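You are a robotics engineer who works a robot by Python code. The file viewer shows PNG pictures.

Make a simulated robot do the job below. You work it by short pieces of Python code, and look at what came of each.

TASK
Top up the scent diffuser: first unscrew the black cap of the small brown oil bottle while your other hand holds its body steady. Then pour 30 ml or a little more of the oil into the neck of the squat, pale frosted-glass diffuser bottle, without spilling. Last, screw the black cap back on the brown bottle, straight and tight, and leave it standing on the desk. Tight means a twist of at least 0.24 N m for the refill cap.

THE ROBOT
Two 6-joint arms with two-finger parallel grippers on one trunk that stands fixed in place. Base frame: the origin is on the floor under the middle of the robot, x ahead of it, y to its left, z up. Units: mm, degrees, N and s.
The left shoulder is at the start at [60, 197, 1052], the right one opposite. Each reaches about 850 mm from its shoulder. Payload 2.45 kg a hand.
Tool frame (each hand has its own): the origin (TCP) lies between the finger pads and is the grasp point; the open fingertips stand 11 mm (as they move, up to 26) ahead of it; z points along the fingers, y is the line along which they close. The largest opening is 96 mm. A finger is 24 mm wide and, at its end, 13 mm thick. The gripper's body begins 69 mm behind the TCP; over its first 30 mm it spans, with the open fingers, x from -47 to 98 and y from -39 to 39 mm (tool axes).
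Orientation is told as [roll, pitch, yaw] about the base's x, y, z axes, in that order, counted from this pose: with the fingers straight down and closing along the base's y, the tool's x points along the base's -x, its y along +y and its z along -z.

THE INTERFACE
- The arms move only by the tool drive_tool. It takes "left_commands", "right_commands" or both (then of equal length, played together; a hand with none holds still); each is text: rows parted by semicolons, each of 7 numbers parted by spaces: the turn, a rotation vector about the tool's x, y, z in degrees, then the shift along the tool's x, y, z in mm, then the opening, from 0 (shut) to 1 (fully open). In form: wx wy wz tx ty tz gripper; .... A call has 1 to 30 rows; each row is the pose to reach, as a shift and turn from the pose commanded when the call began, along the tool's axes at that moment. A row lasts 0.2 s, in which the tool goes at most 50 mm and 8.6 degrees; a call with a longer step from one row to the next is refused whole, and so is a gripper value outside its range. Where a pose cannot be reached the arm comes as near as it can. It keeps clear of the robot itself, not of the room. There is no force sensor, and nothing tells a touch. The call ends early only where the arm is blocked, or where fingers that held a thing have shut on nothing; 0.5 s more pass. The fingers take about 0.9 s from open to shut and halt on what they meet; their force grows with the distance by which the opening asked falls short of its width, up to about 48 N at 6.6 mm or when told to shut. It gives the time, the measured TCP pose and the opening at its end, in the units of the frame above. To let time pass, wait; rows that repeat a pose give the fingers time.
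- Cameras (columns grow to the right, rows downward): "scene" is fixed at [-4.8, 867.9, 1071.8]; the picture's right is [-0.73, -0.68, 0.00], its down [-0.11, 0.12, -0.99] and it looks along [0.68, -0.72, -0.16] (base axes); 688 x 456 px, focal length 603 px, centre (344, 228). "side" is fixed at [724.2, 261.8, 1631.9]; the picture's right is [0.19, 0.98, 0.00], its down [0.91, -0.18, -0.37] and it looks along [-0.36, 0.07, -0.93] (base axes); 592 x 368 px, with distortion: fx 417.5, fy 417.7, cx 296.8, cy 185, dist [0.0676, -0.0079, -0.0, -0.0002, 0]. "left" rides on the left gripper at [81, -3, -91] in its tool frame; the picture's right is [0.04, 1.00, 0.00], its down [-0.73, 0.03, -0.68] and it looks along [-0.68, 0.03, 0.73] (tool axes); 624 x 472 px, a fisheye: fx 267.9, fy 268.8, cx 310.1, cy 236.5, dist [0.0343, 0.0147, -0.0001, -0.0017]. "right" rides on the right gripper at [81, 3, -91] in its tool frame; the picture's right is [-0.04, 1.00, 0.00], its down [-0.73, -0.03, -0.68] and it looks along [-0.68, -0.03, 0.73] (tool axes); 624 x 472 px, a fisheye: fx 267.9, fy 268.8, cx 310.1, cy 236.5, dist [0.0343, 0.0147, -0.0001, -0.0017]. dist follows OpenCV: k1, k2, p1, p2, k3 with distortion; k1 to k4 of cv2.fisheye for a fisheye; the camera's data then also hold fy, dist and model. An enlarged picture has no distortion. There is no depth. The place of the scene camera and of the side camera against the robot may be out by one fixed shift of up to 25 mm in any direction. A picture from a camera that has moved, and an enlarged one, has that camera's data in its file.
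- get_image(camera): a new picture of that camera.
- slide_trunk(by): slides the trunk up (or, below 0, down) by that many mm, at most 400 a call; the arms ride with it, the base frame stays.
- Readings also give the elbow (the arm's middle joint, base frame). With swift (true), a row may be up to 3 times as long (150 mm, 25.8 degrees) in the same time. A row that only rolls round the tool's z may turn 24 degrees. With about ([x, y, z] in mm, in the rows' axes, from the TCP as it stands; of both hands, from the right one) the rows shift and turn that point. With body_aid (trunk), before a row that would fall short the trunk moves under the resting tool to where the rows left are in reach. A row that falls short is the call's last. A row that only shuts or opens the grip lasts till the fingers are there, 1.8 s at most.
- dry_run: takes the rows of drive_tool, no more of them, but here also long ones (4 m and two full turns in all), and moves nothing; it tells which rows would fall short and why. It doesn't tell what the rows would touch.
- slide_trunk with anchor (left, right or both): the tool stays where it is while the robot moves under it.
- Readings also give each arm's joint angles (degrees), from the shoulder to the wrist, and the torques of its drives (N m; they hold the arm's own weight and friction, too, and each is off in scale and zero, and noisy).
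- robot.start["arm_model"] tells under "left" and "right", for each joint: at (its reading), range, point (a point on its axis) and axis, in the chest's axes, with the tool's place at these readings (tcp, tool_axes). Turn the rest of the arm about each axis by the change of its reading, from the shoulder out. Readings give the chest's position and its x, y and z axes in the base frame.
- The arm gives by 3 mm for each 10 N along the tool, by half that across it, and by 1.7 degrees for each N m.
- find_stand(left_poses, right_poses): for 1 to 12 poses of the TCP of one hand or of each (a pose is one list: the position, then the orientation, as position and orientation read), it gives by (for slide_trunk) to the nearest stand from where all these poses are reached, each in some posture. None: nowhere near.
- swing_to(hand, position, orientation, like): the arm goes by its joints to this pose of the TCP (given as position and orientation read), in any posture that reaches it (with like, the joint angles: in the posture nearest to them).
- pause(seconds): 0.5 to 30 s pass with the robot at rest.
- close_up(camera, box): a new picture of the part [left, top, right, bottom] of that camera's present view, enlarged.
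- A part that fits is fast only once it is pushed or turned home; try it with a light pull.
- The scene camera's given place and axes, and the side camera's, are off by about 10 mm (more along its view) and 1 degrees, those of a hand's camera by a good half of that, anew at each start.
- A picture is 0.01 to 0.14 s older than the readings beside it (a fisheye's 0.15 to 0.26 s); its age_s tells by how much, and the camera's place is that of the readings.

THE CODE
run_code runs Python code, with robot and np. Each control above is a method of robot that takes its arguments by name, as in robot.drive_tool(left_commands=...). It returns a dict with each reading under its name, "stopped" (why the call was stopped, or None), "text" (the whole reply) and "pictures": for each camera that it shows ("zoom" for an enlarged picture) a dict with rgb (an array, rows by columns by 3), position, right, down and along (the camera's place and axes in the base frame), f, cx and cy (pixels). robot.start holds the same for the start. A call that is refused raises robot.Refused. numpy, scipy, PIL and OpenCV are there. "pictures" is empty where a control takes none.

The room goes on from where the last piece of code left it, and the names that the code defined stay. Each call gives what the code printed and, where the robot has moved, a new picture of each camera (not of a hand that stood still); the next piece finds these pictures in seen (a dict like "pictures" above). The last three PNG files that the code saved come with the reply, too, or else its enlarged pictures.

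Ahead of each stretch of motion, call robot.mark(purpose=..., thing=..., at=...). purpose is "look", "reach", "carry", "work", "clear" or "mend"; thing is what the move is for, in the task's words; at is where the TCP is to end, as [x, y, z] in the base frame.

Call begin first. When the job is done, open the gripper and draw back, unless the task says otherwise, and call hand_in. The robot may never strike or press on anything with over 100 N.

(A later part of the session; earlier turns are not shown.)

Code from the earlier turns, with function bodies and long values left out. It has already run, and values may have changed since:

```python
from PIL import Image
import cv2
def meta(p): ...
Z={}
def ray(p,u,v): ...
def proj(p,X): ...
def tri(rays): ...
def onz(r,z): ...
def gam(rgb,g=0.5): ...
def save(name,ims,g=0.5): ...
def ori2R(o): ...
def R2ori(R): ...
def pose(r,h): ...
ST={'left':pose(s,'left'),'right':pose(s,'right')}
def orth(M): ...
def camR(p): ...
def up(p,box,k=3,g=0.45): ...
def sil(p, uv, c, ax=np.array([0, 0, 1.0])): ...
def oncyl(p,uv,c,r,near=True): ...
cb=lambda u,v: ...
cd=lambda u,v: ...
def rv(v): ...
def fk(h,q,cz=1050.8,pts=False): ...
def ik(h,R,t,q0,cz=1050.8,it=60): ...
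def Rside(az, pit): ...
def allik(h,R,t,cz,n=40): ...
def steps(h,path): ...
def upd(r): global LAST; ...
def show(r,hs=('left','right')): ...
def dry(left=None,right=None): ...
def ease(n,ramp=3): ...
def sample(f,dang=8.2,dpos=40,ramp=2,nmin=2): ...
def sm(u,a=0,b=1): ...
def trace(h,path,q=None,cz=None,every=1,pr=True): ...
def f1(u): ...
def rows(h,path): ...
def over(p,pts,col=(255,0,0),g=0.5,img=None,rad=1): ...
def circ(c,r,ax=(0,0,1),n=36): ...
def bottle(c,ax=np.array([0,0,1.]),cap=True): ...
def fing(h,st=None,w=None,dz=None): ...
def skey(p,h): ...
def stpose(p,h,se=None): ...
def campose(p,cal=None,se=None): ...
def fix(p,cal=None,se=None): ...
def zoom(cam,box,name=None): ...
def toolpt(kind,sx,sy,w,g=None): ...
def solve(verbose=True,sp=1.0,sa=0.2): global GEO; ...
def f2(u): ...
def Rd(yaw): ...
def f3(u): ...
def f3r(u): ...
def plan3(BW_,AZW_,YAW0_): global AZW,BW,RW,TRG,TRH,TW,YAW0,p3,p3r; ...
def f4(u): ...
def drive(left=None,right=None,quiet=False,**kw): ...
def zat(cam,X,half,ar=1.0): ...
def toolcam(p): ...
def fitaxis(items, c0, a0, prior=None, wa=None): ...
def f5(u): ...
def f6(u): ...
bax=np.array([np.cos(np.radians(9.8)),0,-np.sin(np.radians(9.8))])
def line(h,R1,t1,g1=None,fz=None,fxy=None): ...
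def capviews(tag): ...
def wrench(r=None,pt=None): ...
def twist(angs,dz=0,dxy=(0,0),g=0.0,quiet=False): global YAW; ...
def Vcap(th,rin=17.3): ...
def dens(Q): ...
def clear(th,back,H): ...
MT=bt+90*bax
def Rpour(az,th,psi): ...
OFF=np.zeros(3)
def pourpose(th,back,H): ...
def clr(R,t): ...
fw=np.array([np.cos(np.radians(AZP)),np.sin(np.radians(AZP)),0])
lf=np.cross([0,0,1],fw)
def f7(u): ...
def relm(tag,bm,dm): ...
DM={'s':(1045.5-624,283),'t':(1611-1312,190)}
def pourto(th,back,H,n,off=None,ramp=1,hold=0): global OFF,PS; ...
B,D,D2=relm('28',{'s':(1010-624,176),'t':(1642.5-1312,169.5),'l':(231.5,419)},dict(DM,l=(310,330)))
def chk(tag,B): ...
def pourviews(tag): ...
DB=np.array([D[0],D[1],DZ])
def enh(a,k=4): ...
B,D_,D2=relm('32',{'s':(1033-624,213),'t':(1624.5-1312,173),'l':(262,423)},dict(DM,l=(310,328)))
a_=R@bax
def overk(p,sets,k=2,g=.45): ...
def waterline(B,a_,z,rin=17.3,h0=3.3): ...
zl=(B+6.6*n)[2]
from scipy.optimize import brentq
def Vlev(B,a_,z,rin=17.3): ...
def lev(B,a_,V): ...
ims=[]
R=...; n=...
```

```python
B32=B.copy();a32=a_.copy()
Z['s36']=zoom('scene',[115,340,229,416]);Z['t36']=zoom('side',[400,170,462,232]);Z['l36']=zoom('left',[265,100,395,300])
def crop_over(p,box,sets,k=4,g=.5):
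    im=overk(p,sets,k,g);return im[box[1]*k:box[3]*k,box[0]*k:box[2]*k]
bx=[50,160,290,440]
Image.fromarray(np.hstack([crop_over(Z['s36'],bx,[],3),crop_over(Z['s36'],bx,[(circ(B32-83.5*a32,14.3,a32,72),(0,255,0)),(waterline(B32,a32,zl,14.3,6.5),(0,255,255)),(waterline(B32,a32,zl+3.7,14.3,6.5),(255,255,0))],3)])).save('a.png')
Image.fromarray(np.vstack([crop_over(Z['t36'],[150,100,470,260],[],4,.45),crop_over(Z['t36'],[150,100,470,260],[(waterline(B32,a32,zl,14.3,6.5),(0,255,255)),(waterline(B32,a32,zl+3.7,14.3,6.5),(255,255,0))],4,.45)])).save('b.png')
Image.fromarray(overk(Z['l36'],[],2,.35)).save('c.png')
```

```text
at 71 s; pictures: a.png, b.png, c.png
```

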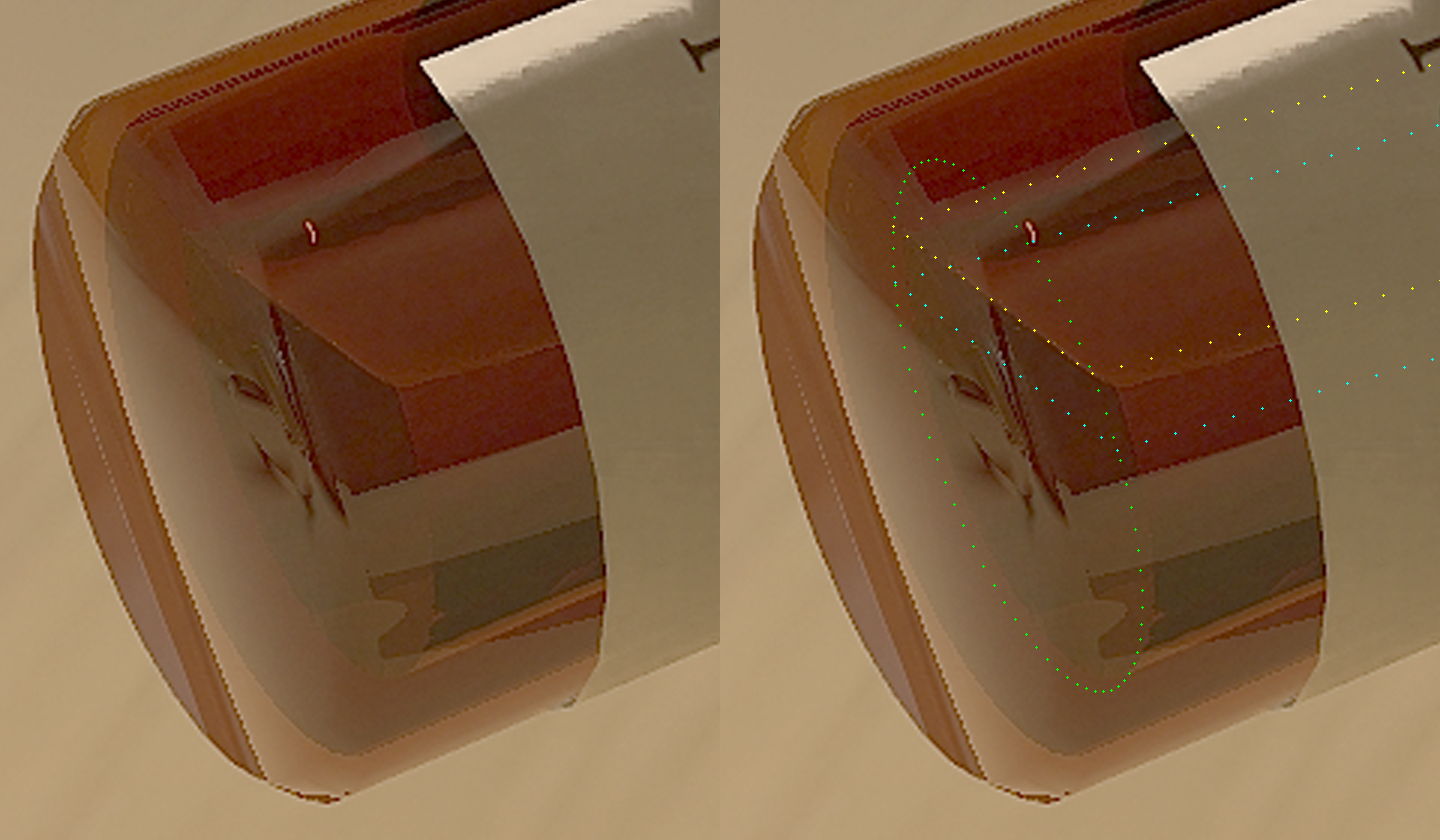

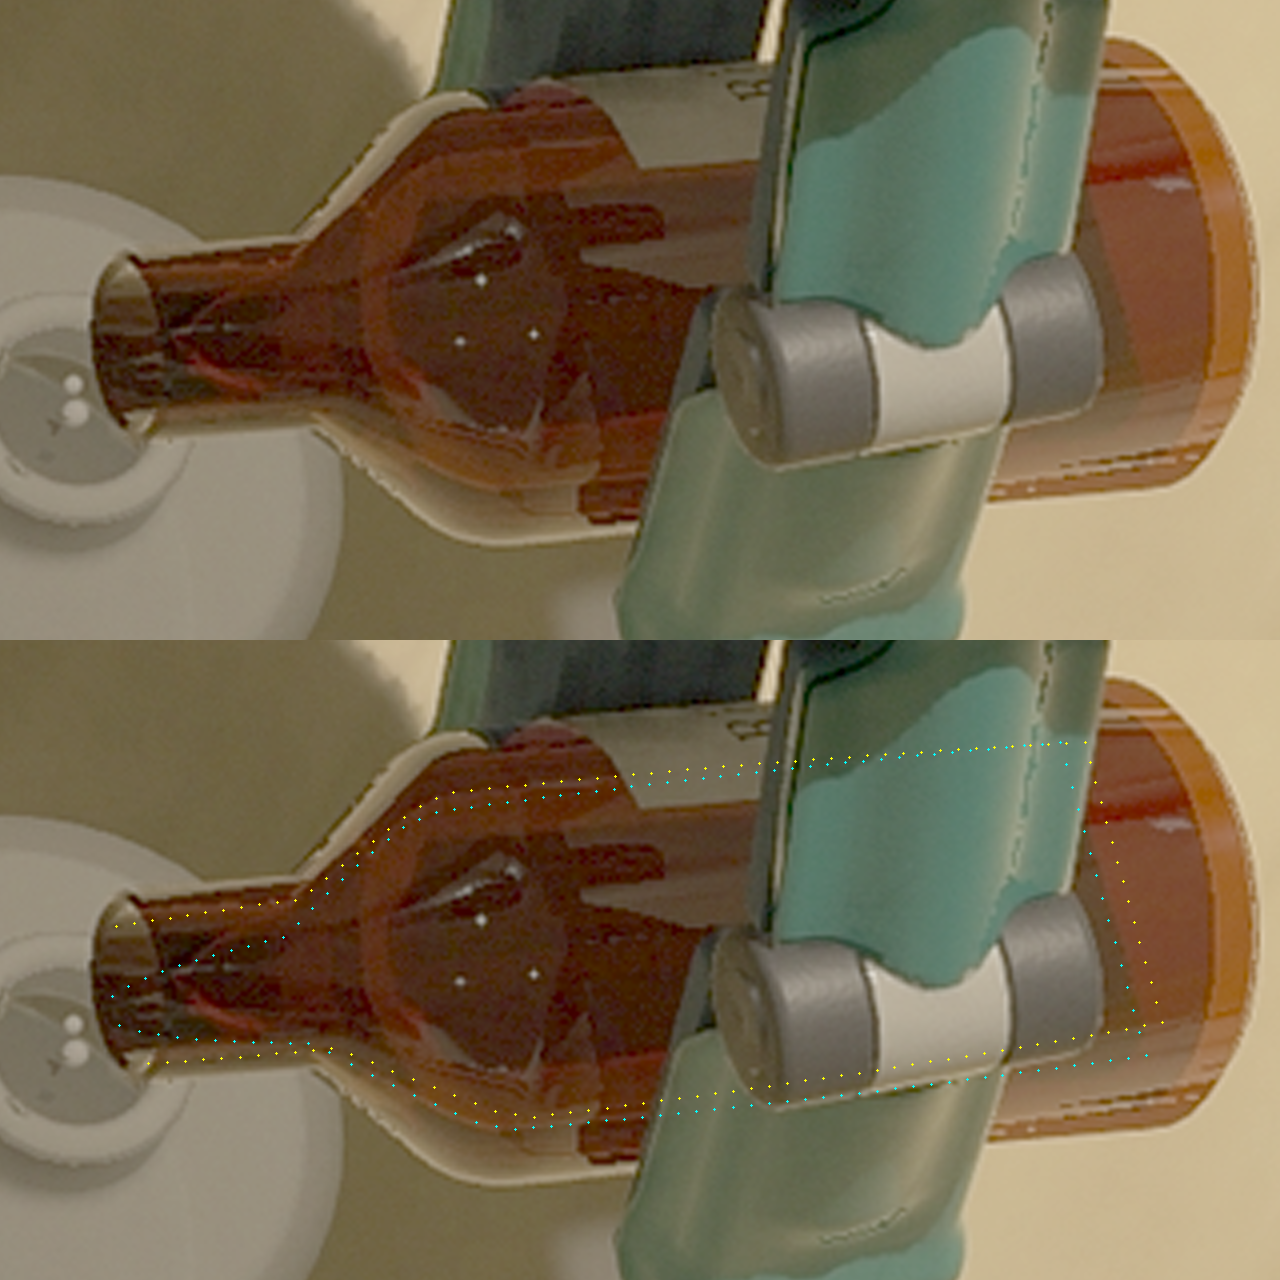

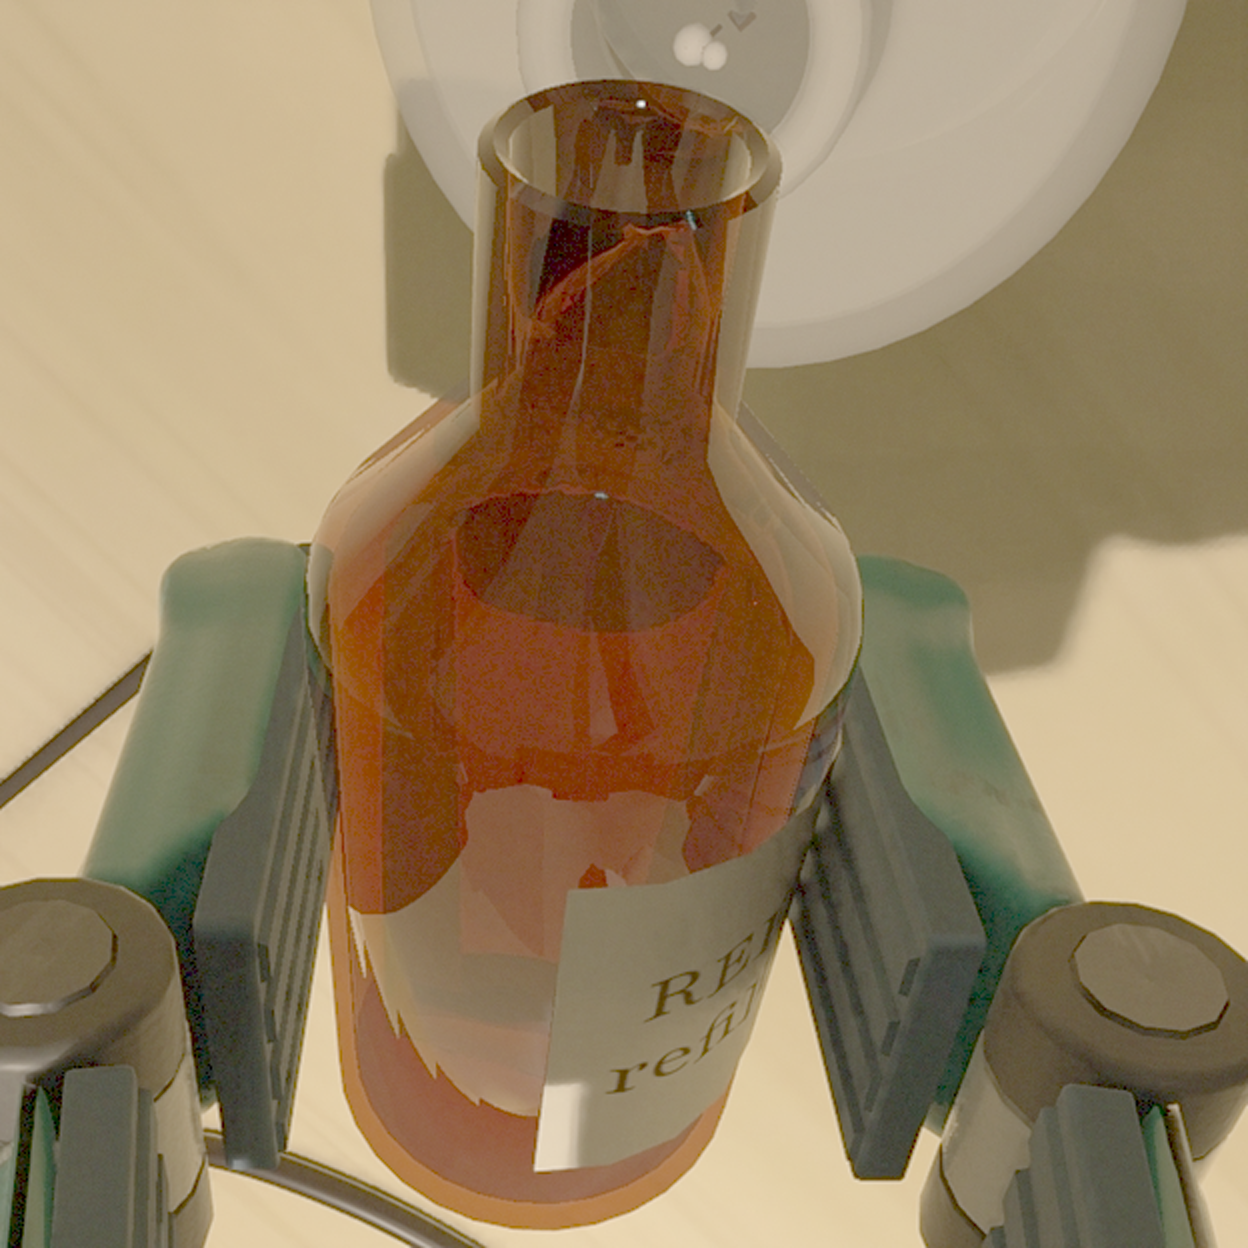

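```python
print('left in bottle',Vlev(B32,a32,zl+2.65))
robot.mark(purpose='work',thing='oil into the diffuser bottle',at=pourpose(92,3.9,2.8)[1].round(1).tolist())
p=pourto(84.2,3.9,2.8,3,OFF+0.9*lf,0)+pourto(91.5,4.2,2.4,21,None,0)
r=drive(left=p);pourviews('37')
Image.fromarray(np.hstack([enh(Z[k]['rgb'][200:450,330:510]) for k in('s37',)])).save('c.png')
Image.fromarray(enh(Z['sl37']['rgb'][:,160:530],3)).save('b.png')
```

```text
left in bottle 36.291018667818534
t 76.1 stopped None chest [0.9, 0.2, 1050.8]
left [491.8, 593.2, 835.2] [-19.7, -10.8, 88.2] w 37.0 | cmd [492.3  591.94 834.45] [-19.35 -10.76  88.23] 
   q [43.7, 38.2, 0.0, 85.4, -16.2, 22.0, 52.3] tau [-4.87, -18.46, 0.42, -6.55, -0.01, -0.72, 0.03]
right [470.2, 51.9, 1022.7] [0.0, -0.1, -149.1] w 20.8 | cmd [ 470.02   51.09 1022.2 ] [   0.    0. -149.] 
   q [-36.3, 42.0, 0.0, 81.6, -17.2, 69.5, -166.8] tau [-5.38, -14.6, -0.56, -7.3, -0.07, -0.18, -0.03]
at 79 s; pictures: scene, left, side, a.png, c.png, b.png
```

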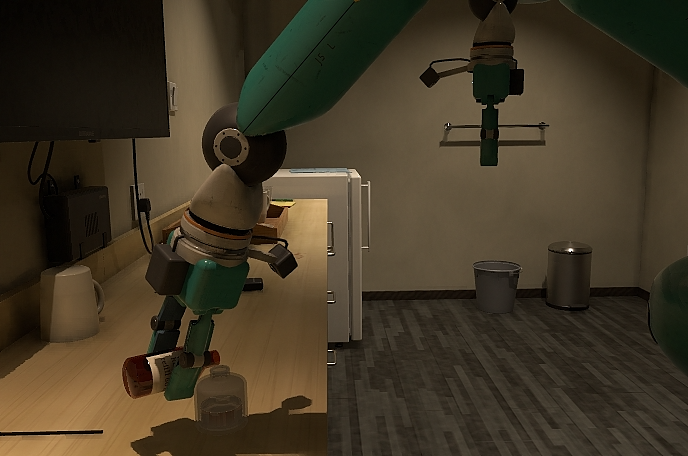

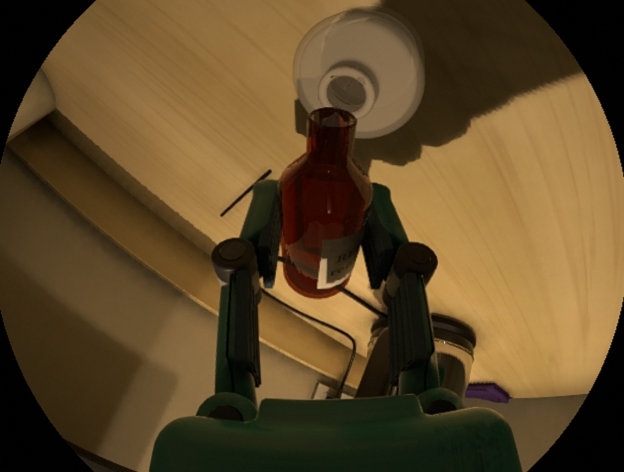

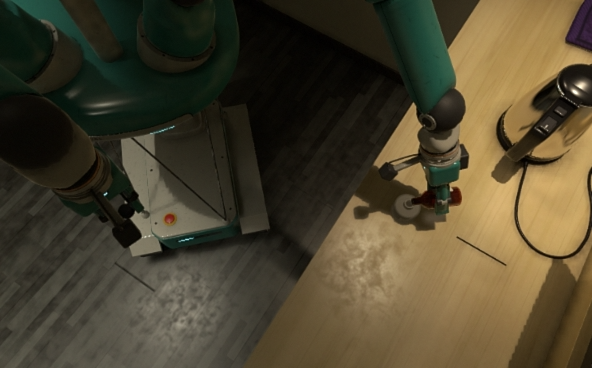

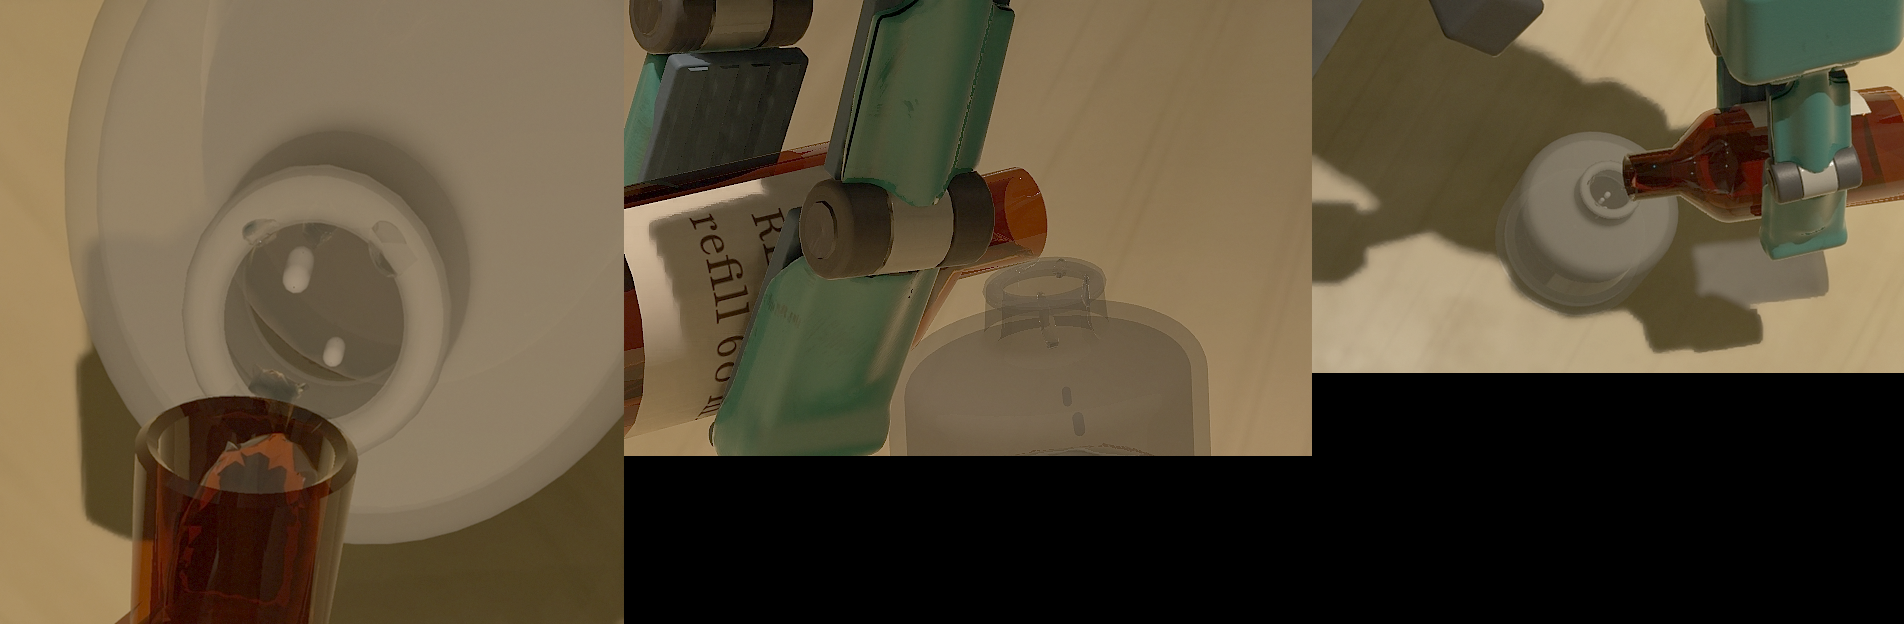

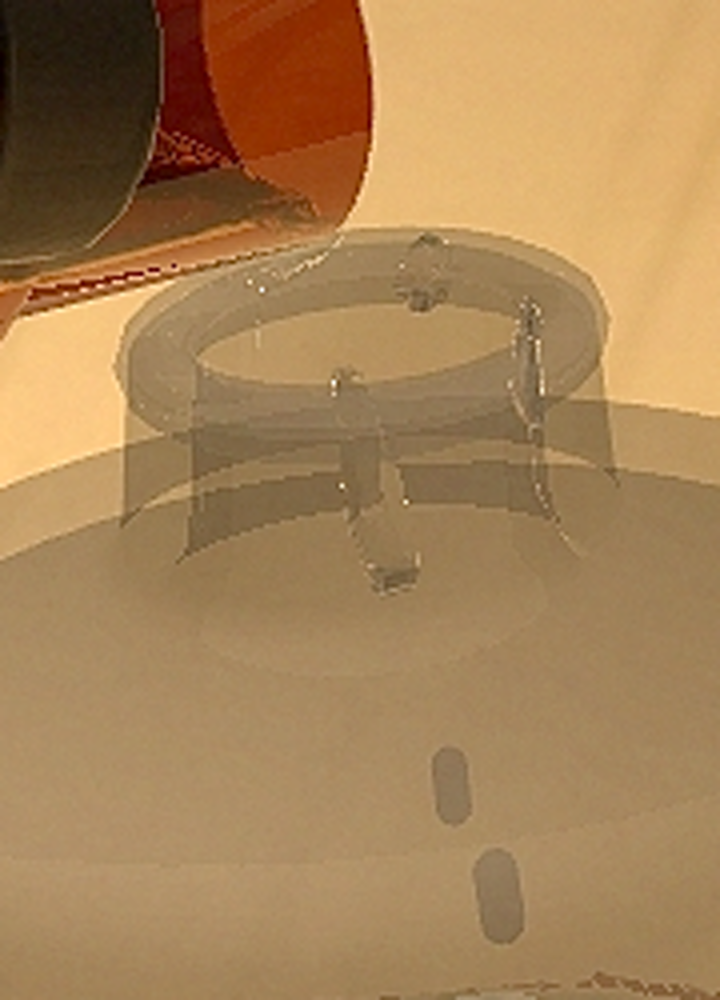

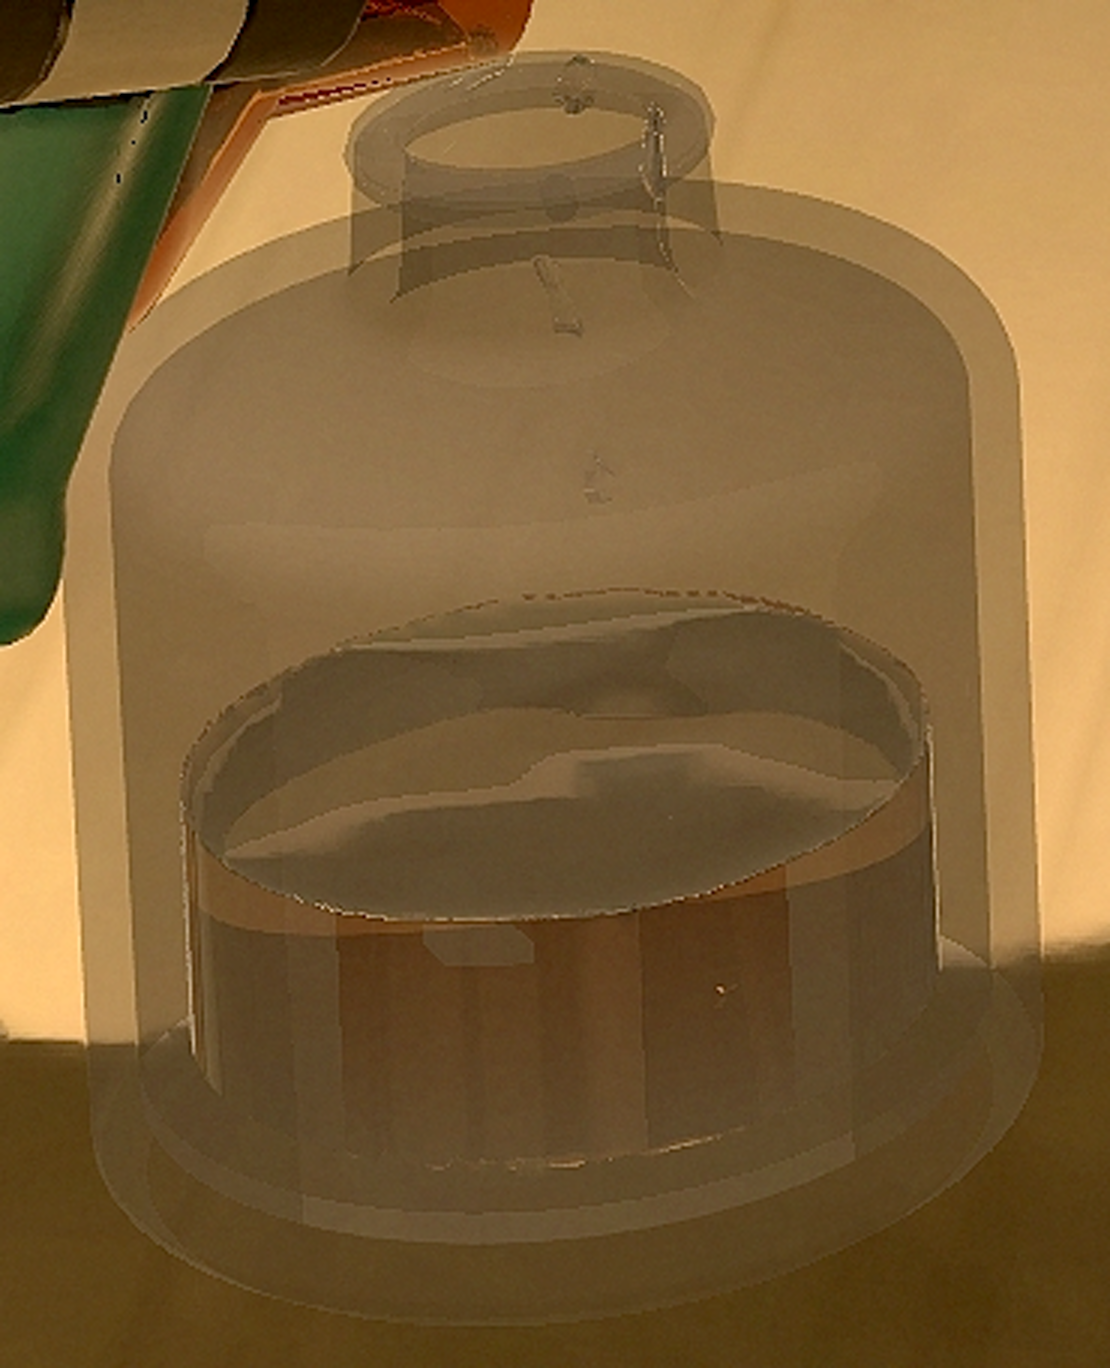

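```python
print('front',oncyl(Z['sl37'],cd(550,917),DB,21),'back',oncyl(Z['sl37'],cd(555,595),DB,21,False))
def levelpic(tag):
    Z['sl'+tag]=zoom('scene',[183,362,259,438]);q=fix(Z['sl'+tag]);im=enh(Z['sl'+tag]['rgb'][:,160:530],3).copy()
    dv=q['position']-DB;dv[2]=0;dv/=np.linalg.norm(dv)
    for ml in range(0,46,2):
        u,v=proj(q,DB+dv*21+[0,0,8.25+ml/1.84])[0];u=int(round((u-160+.5)*3-.5));v=int(round((v+.5)*3-.5));cv2.line(im,(u-8,v),(u+8,v),(255,0,0),1);cv2.putText(im,str(ml),(u+12,v+4),0,0.45,(255,255,0),1)
    Image.fromarray(im).save('b.png')
levelpic('38')
Z['s38']=zoom('scene',[115,335,229,411]);Z['t38']=zoom('side',[378,172,440,234])
B38=tri([ray(fix(Z['s37']),1026.5-624,212),ray(fix(Z['t37']),1629-1312,177)])[0];a38=ST['left'][0]@bax
n=-(np.array([0,0,1])-a38[2]*a38);n/=np.linalg.norm(n);print('lip',np.stack([fw,lf,[0,0,1]])@(B38+8.2*n-D));zl=(B38+6.6*n)[2]
Image.fromarray(overk(Z['s38'],[(circ(B38-88.5*a38,18.85,a38,72),(255,0,0)),(circ(B38,8.2,a38),(255,0,0)),(waterline(B38,a38,lev(B38,a38,20),14.3,6.5),(0,255,255)),(waterline(B38,a38,lev(B38,a38,25),14.3,6.5),(255,255,0))])).save('c.png')
```

```text
front 22.54 back 22.58
lip [-2.88  0.51  5.  ]
at 82 s; pictures: b.png, c.png
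```

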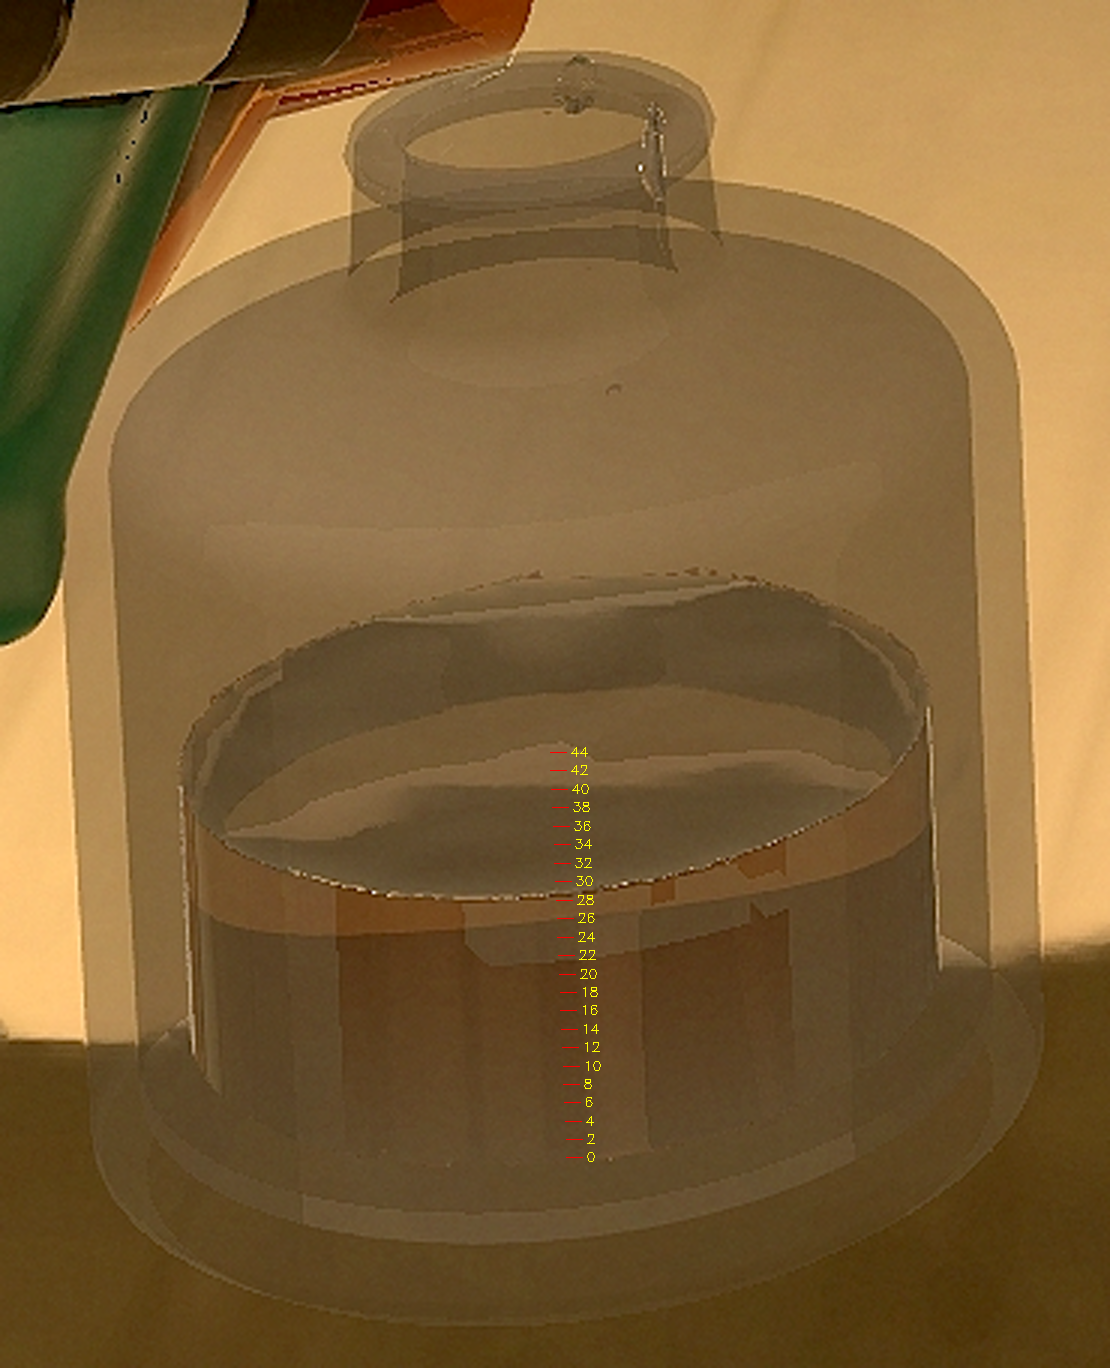

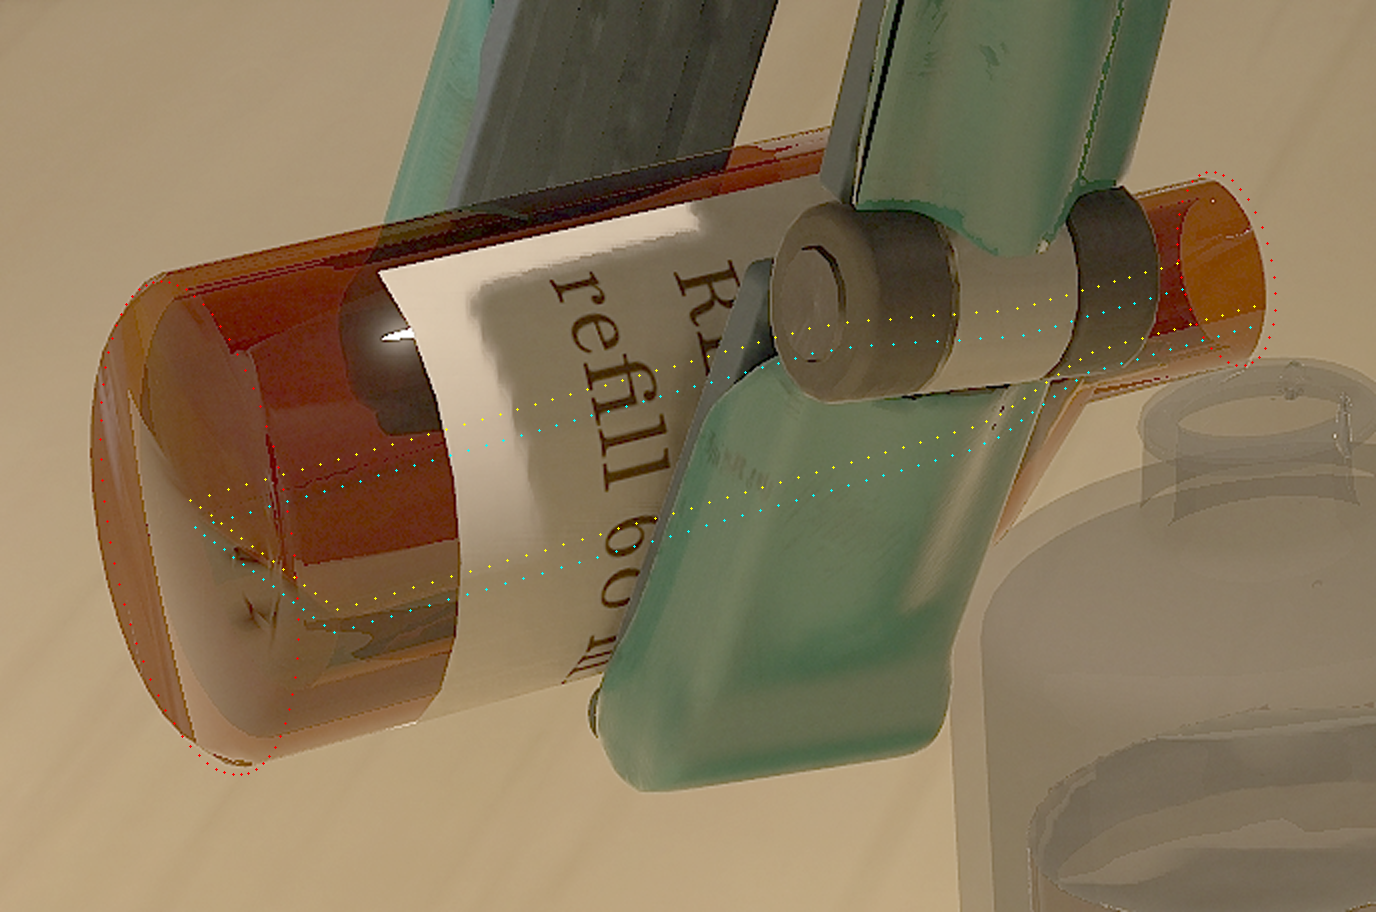

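```python
p=pourto(95,4.0,2.0,9,OFF-0.3*lf,0)
r=drive(left=p);pourviews('39');levelpic('39b')
```

```text
t 83.8 stopped None chest [0.8, 0.0, 1050.8]
left [491.3, 590.3, 835.3] [-19.5, -14.5, 88.2] w 37.0 | cmd [491.87 590.42 836.88] [-19.55 -14.25  88.28] 
   q [42.6, 37.2, 0.0, 88.8, -29.0, 18.3, 64.2] tau [-4.61, -17.9, -0.14, -6.69, -0.08, -0.66, 0.04]
right [470.2, 51.8, 1022.7] [0.0, -0.1, -149.1] w 20.8 | cmd [ 470.02   51.09 1022.2 ] [   0.    0. -149.] 
   q [-36.3, 42.0, 0.0, 81.6, -17.2, 69.5, -166.8] tau [-5.44, -14.75, -0.65, -7.23, -0.02, -0.23, 0.0]
at 88 s; pictures: scene, left, side, a.png, b.png
```

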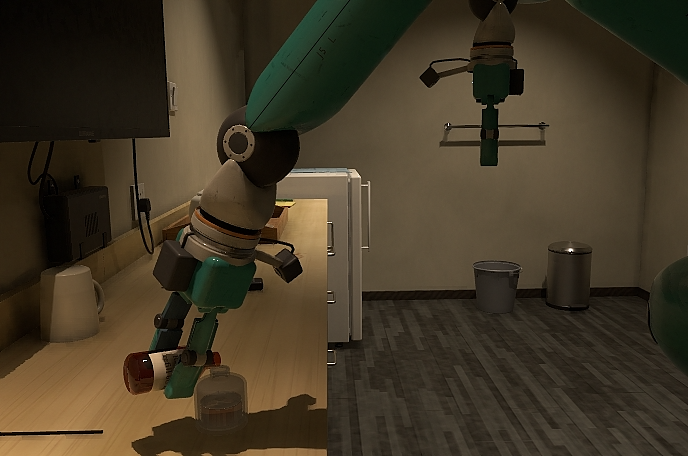

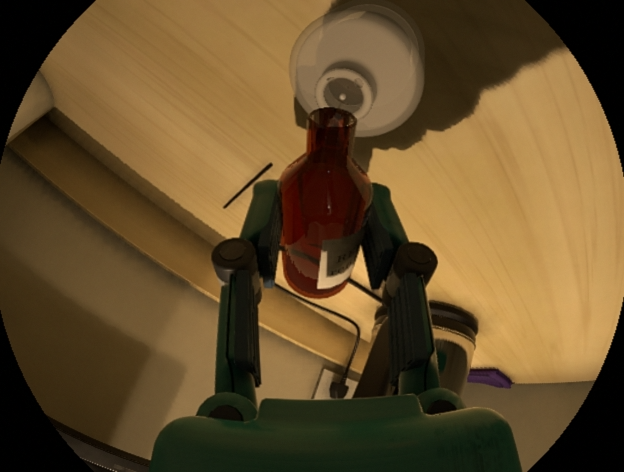

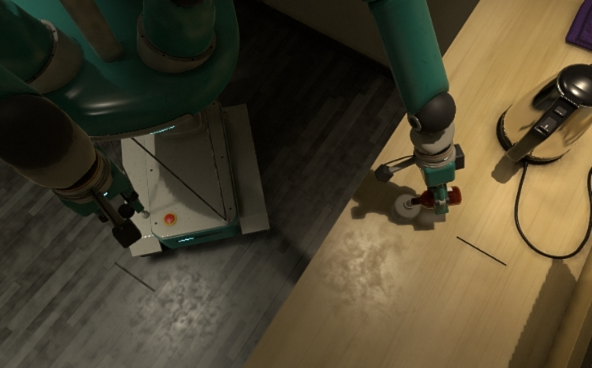

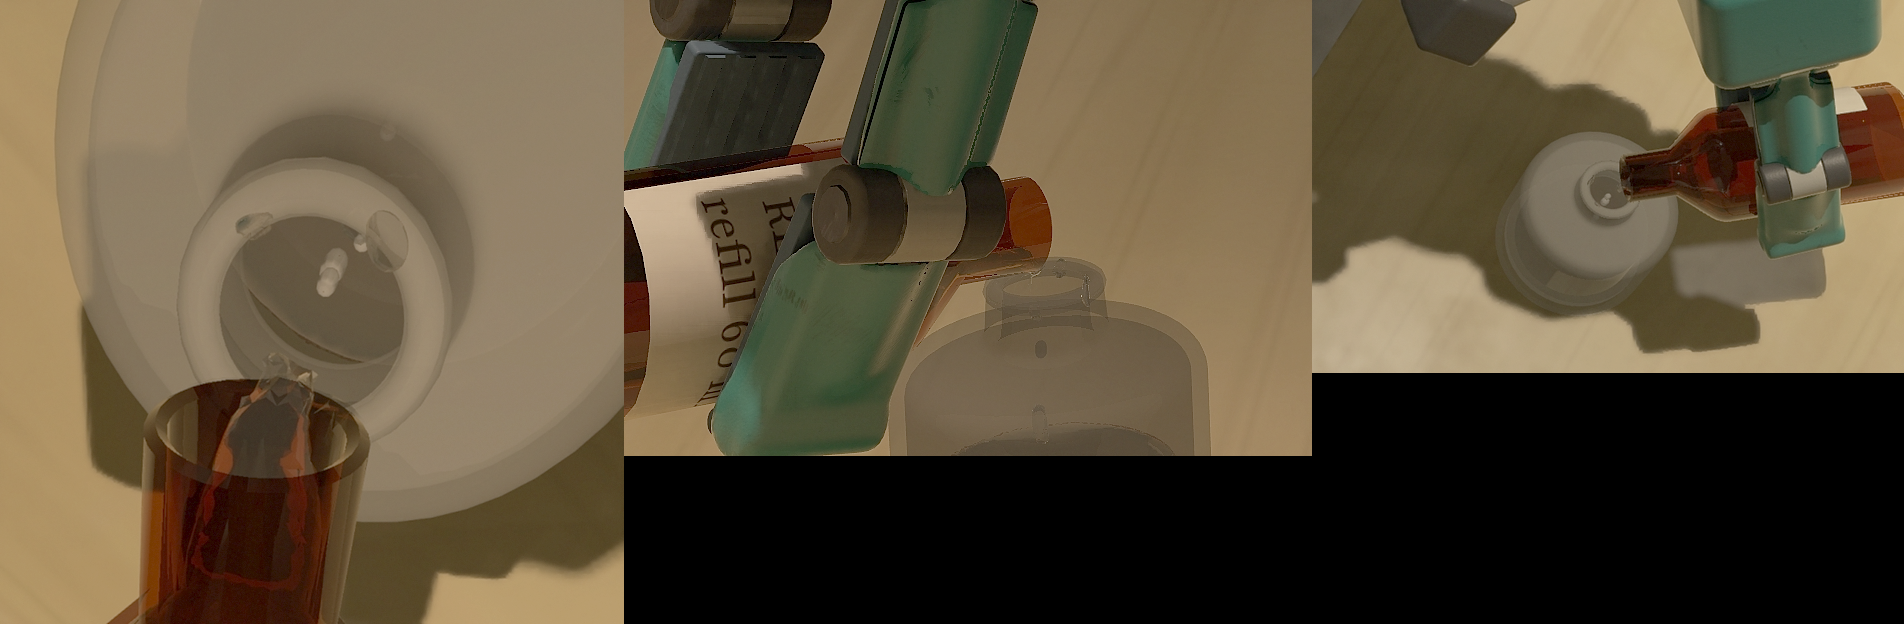

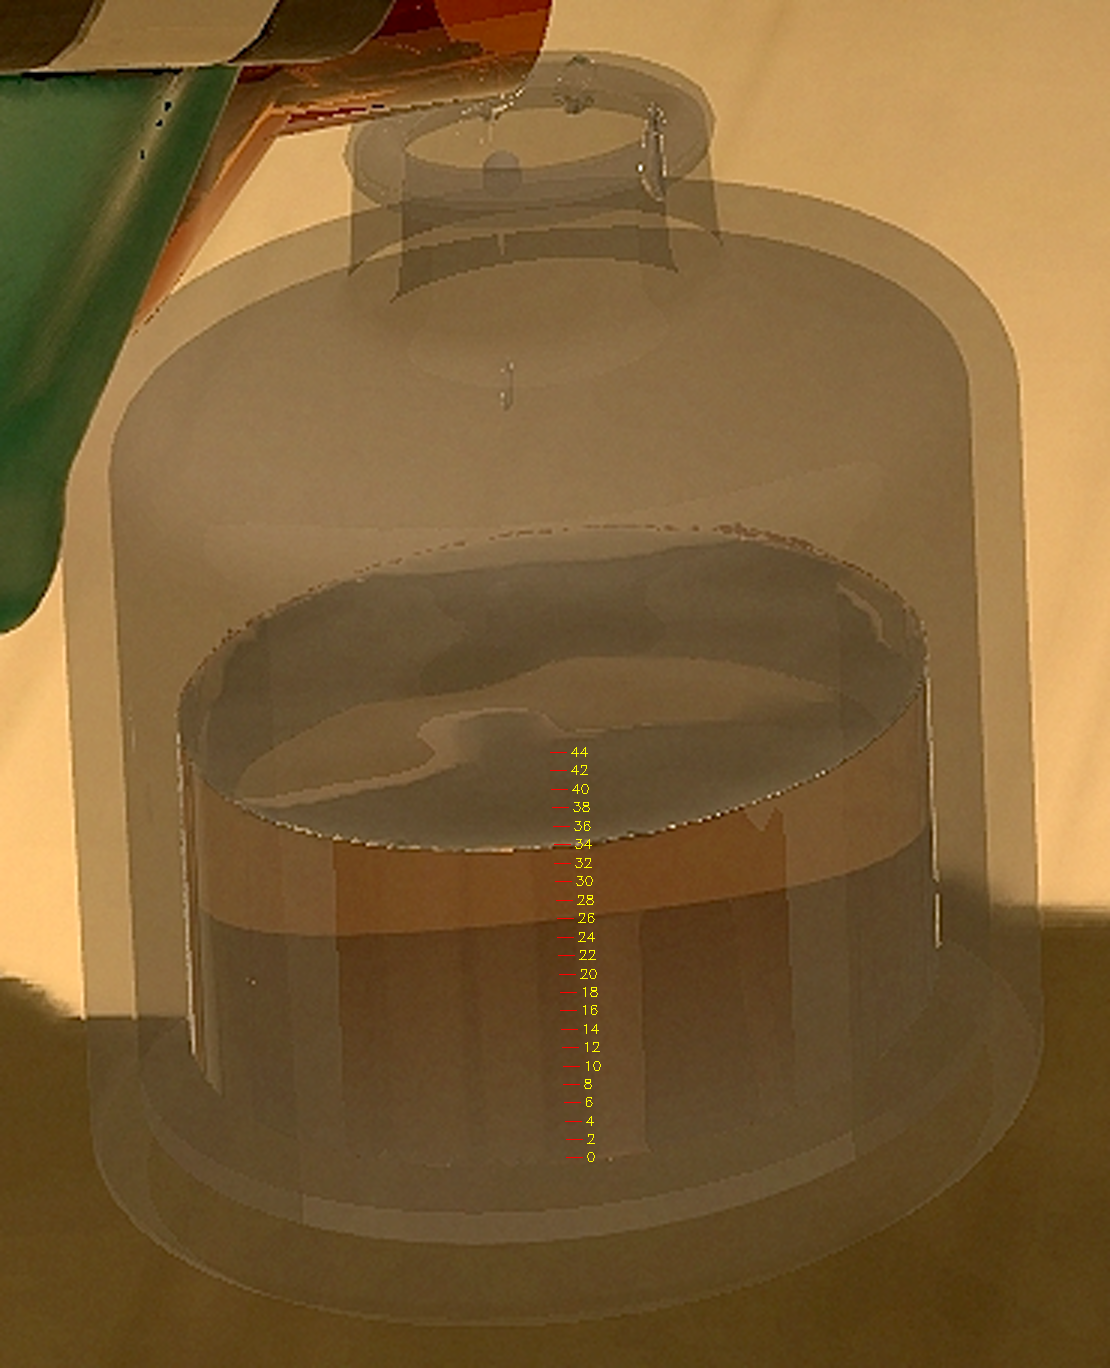

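```python
robot.mark(purpose='work',thing='oil into the diffuser bottle',at=pourpose(58,3,26)[1].round(1).tolist())
ths=95-37*ease(12,3)
p=[(*pourpose(th,np.interp(th,[58,80,90,95],[2.5,2.3,3,4]),np.interp(th,[58,70,80,88,95],[26,13,6.5,4,2])),0.0) for th in ths];print(steps('left',p))
r=drive(left=p);PS=np.array([58,2.5,26]);pourviews('40');levelpic('40b')
Z['s41']=zoom('scene',[110,325,270,432]);Z['l41']=zoom('left',[250,20,450,220]);Z['t41']=zoom('side',[365,180,450,240])
save('c.png',[Z['s41'],Z['l41'],Z['t41']],.6)
```

```text
(np.float64(4.11), np.float64(2.4), 12)
t 91.9 stopped None chest [0.9, 0.2, 1050.8]
left [490.2, 593.2, 827.2] [-17.4, 23.0, 88.4] w 37.0 | cmd [492.18 593.94 828.7 ] [-17.41  22.69  88.44] 
   q [51.5, 57.2, 0.0, 42.5, 15.9, 72.7, 33.7] tau [-4.29, -20.33, 0.19, -7.58, 0.71, 0.32, 0.0]
right [470.2, 52.0, 1022.7] [0.0, -0.1, -149.1] w 20.8 | cmd [ 470.02   51.09 1022.2 ] [   0.    0. -149.] 
   q [-36.3, 42.0, 0.0, 81.6, -17.2, 69.5, -166.8] tau [-5.49, -14.43, -0.51, -7.09, -0.05, -0.21, -0.02]
at 92 s; pictures: scene, left, side, a.png, b.png, c.png
```

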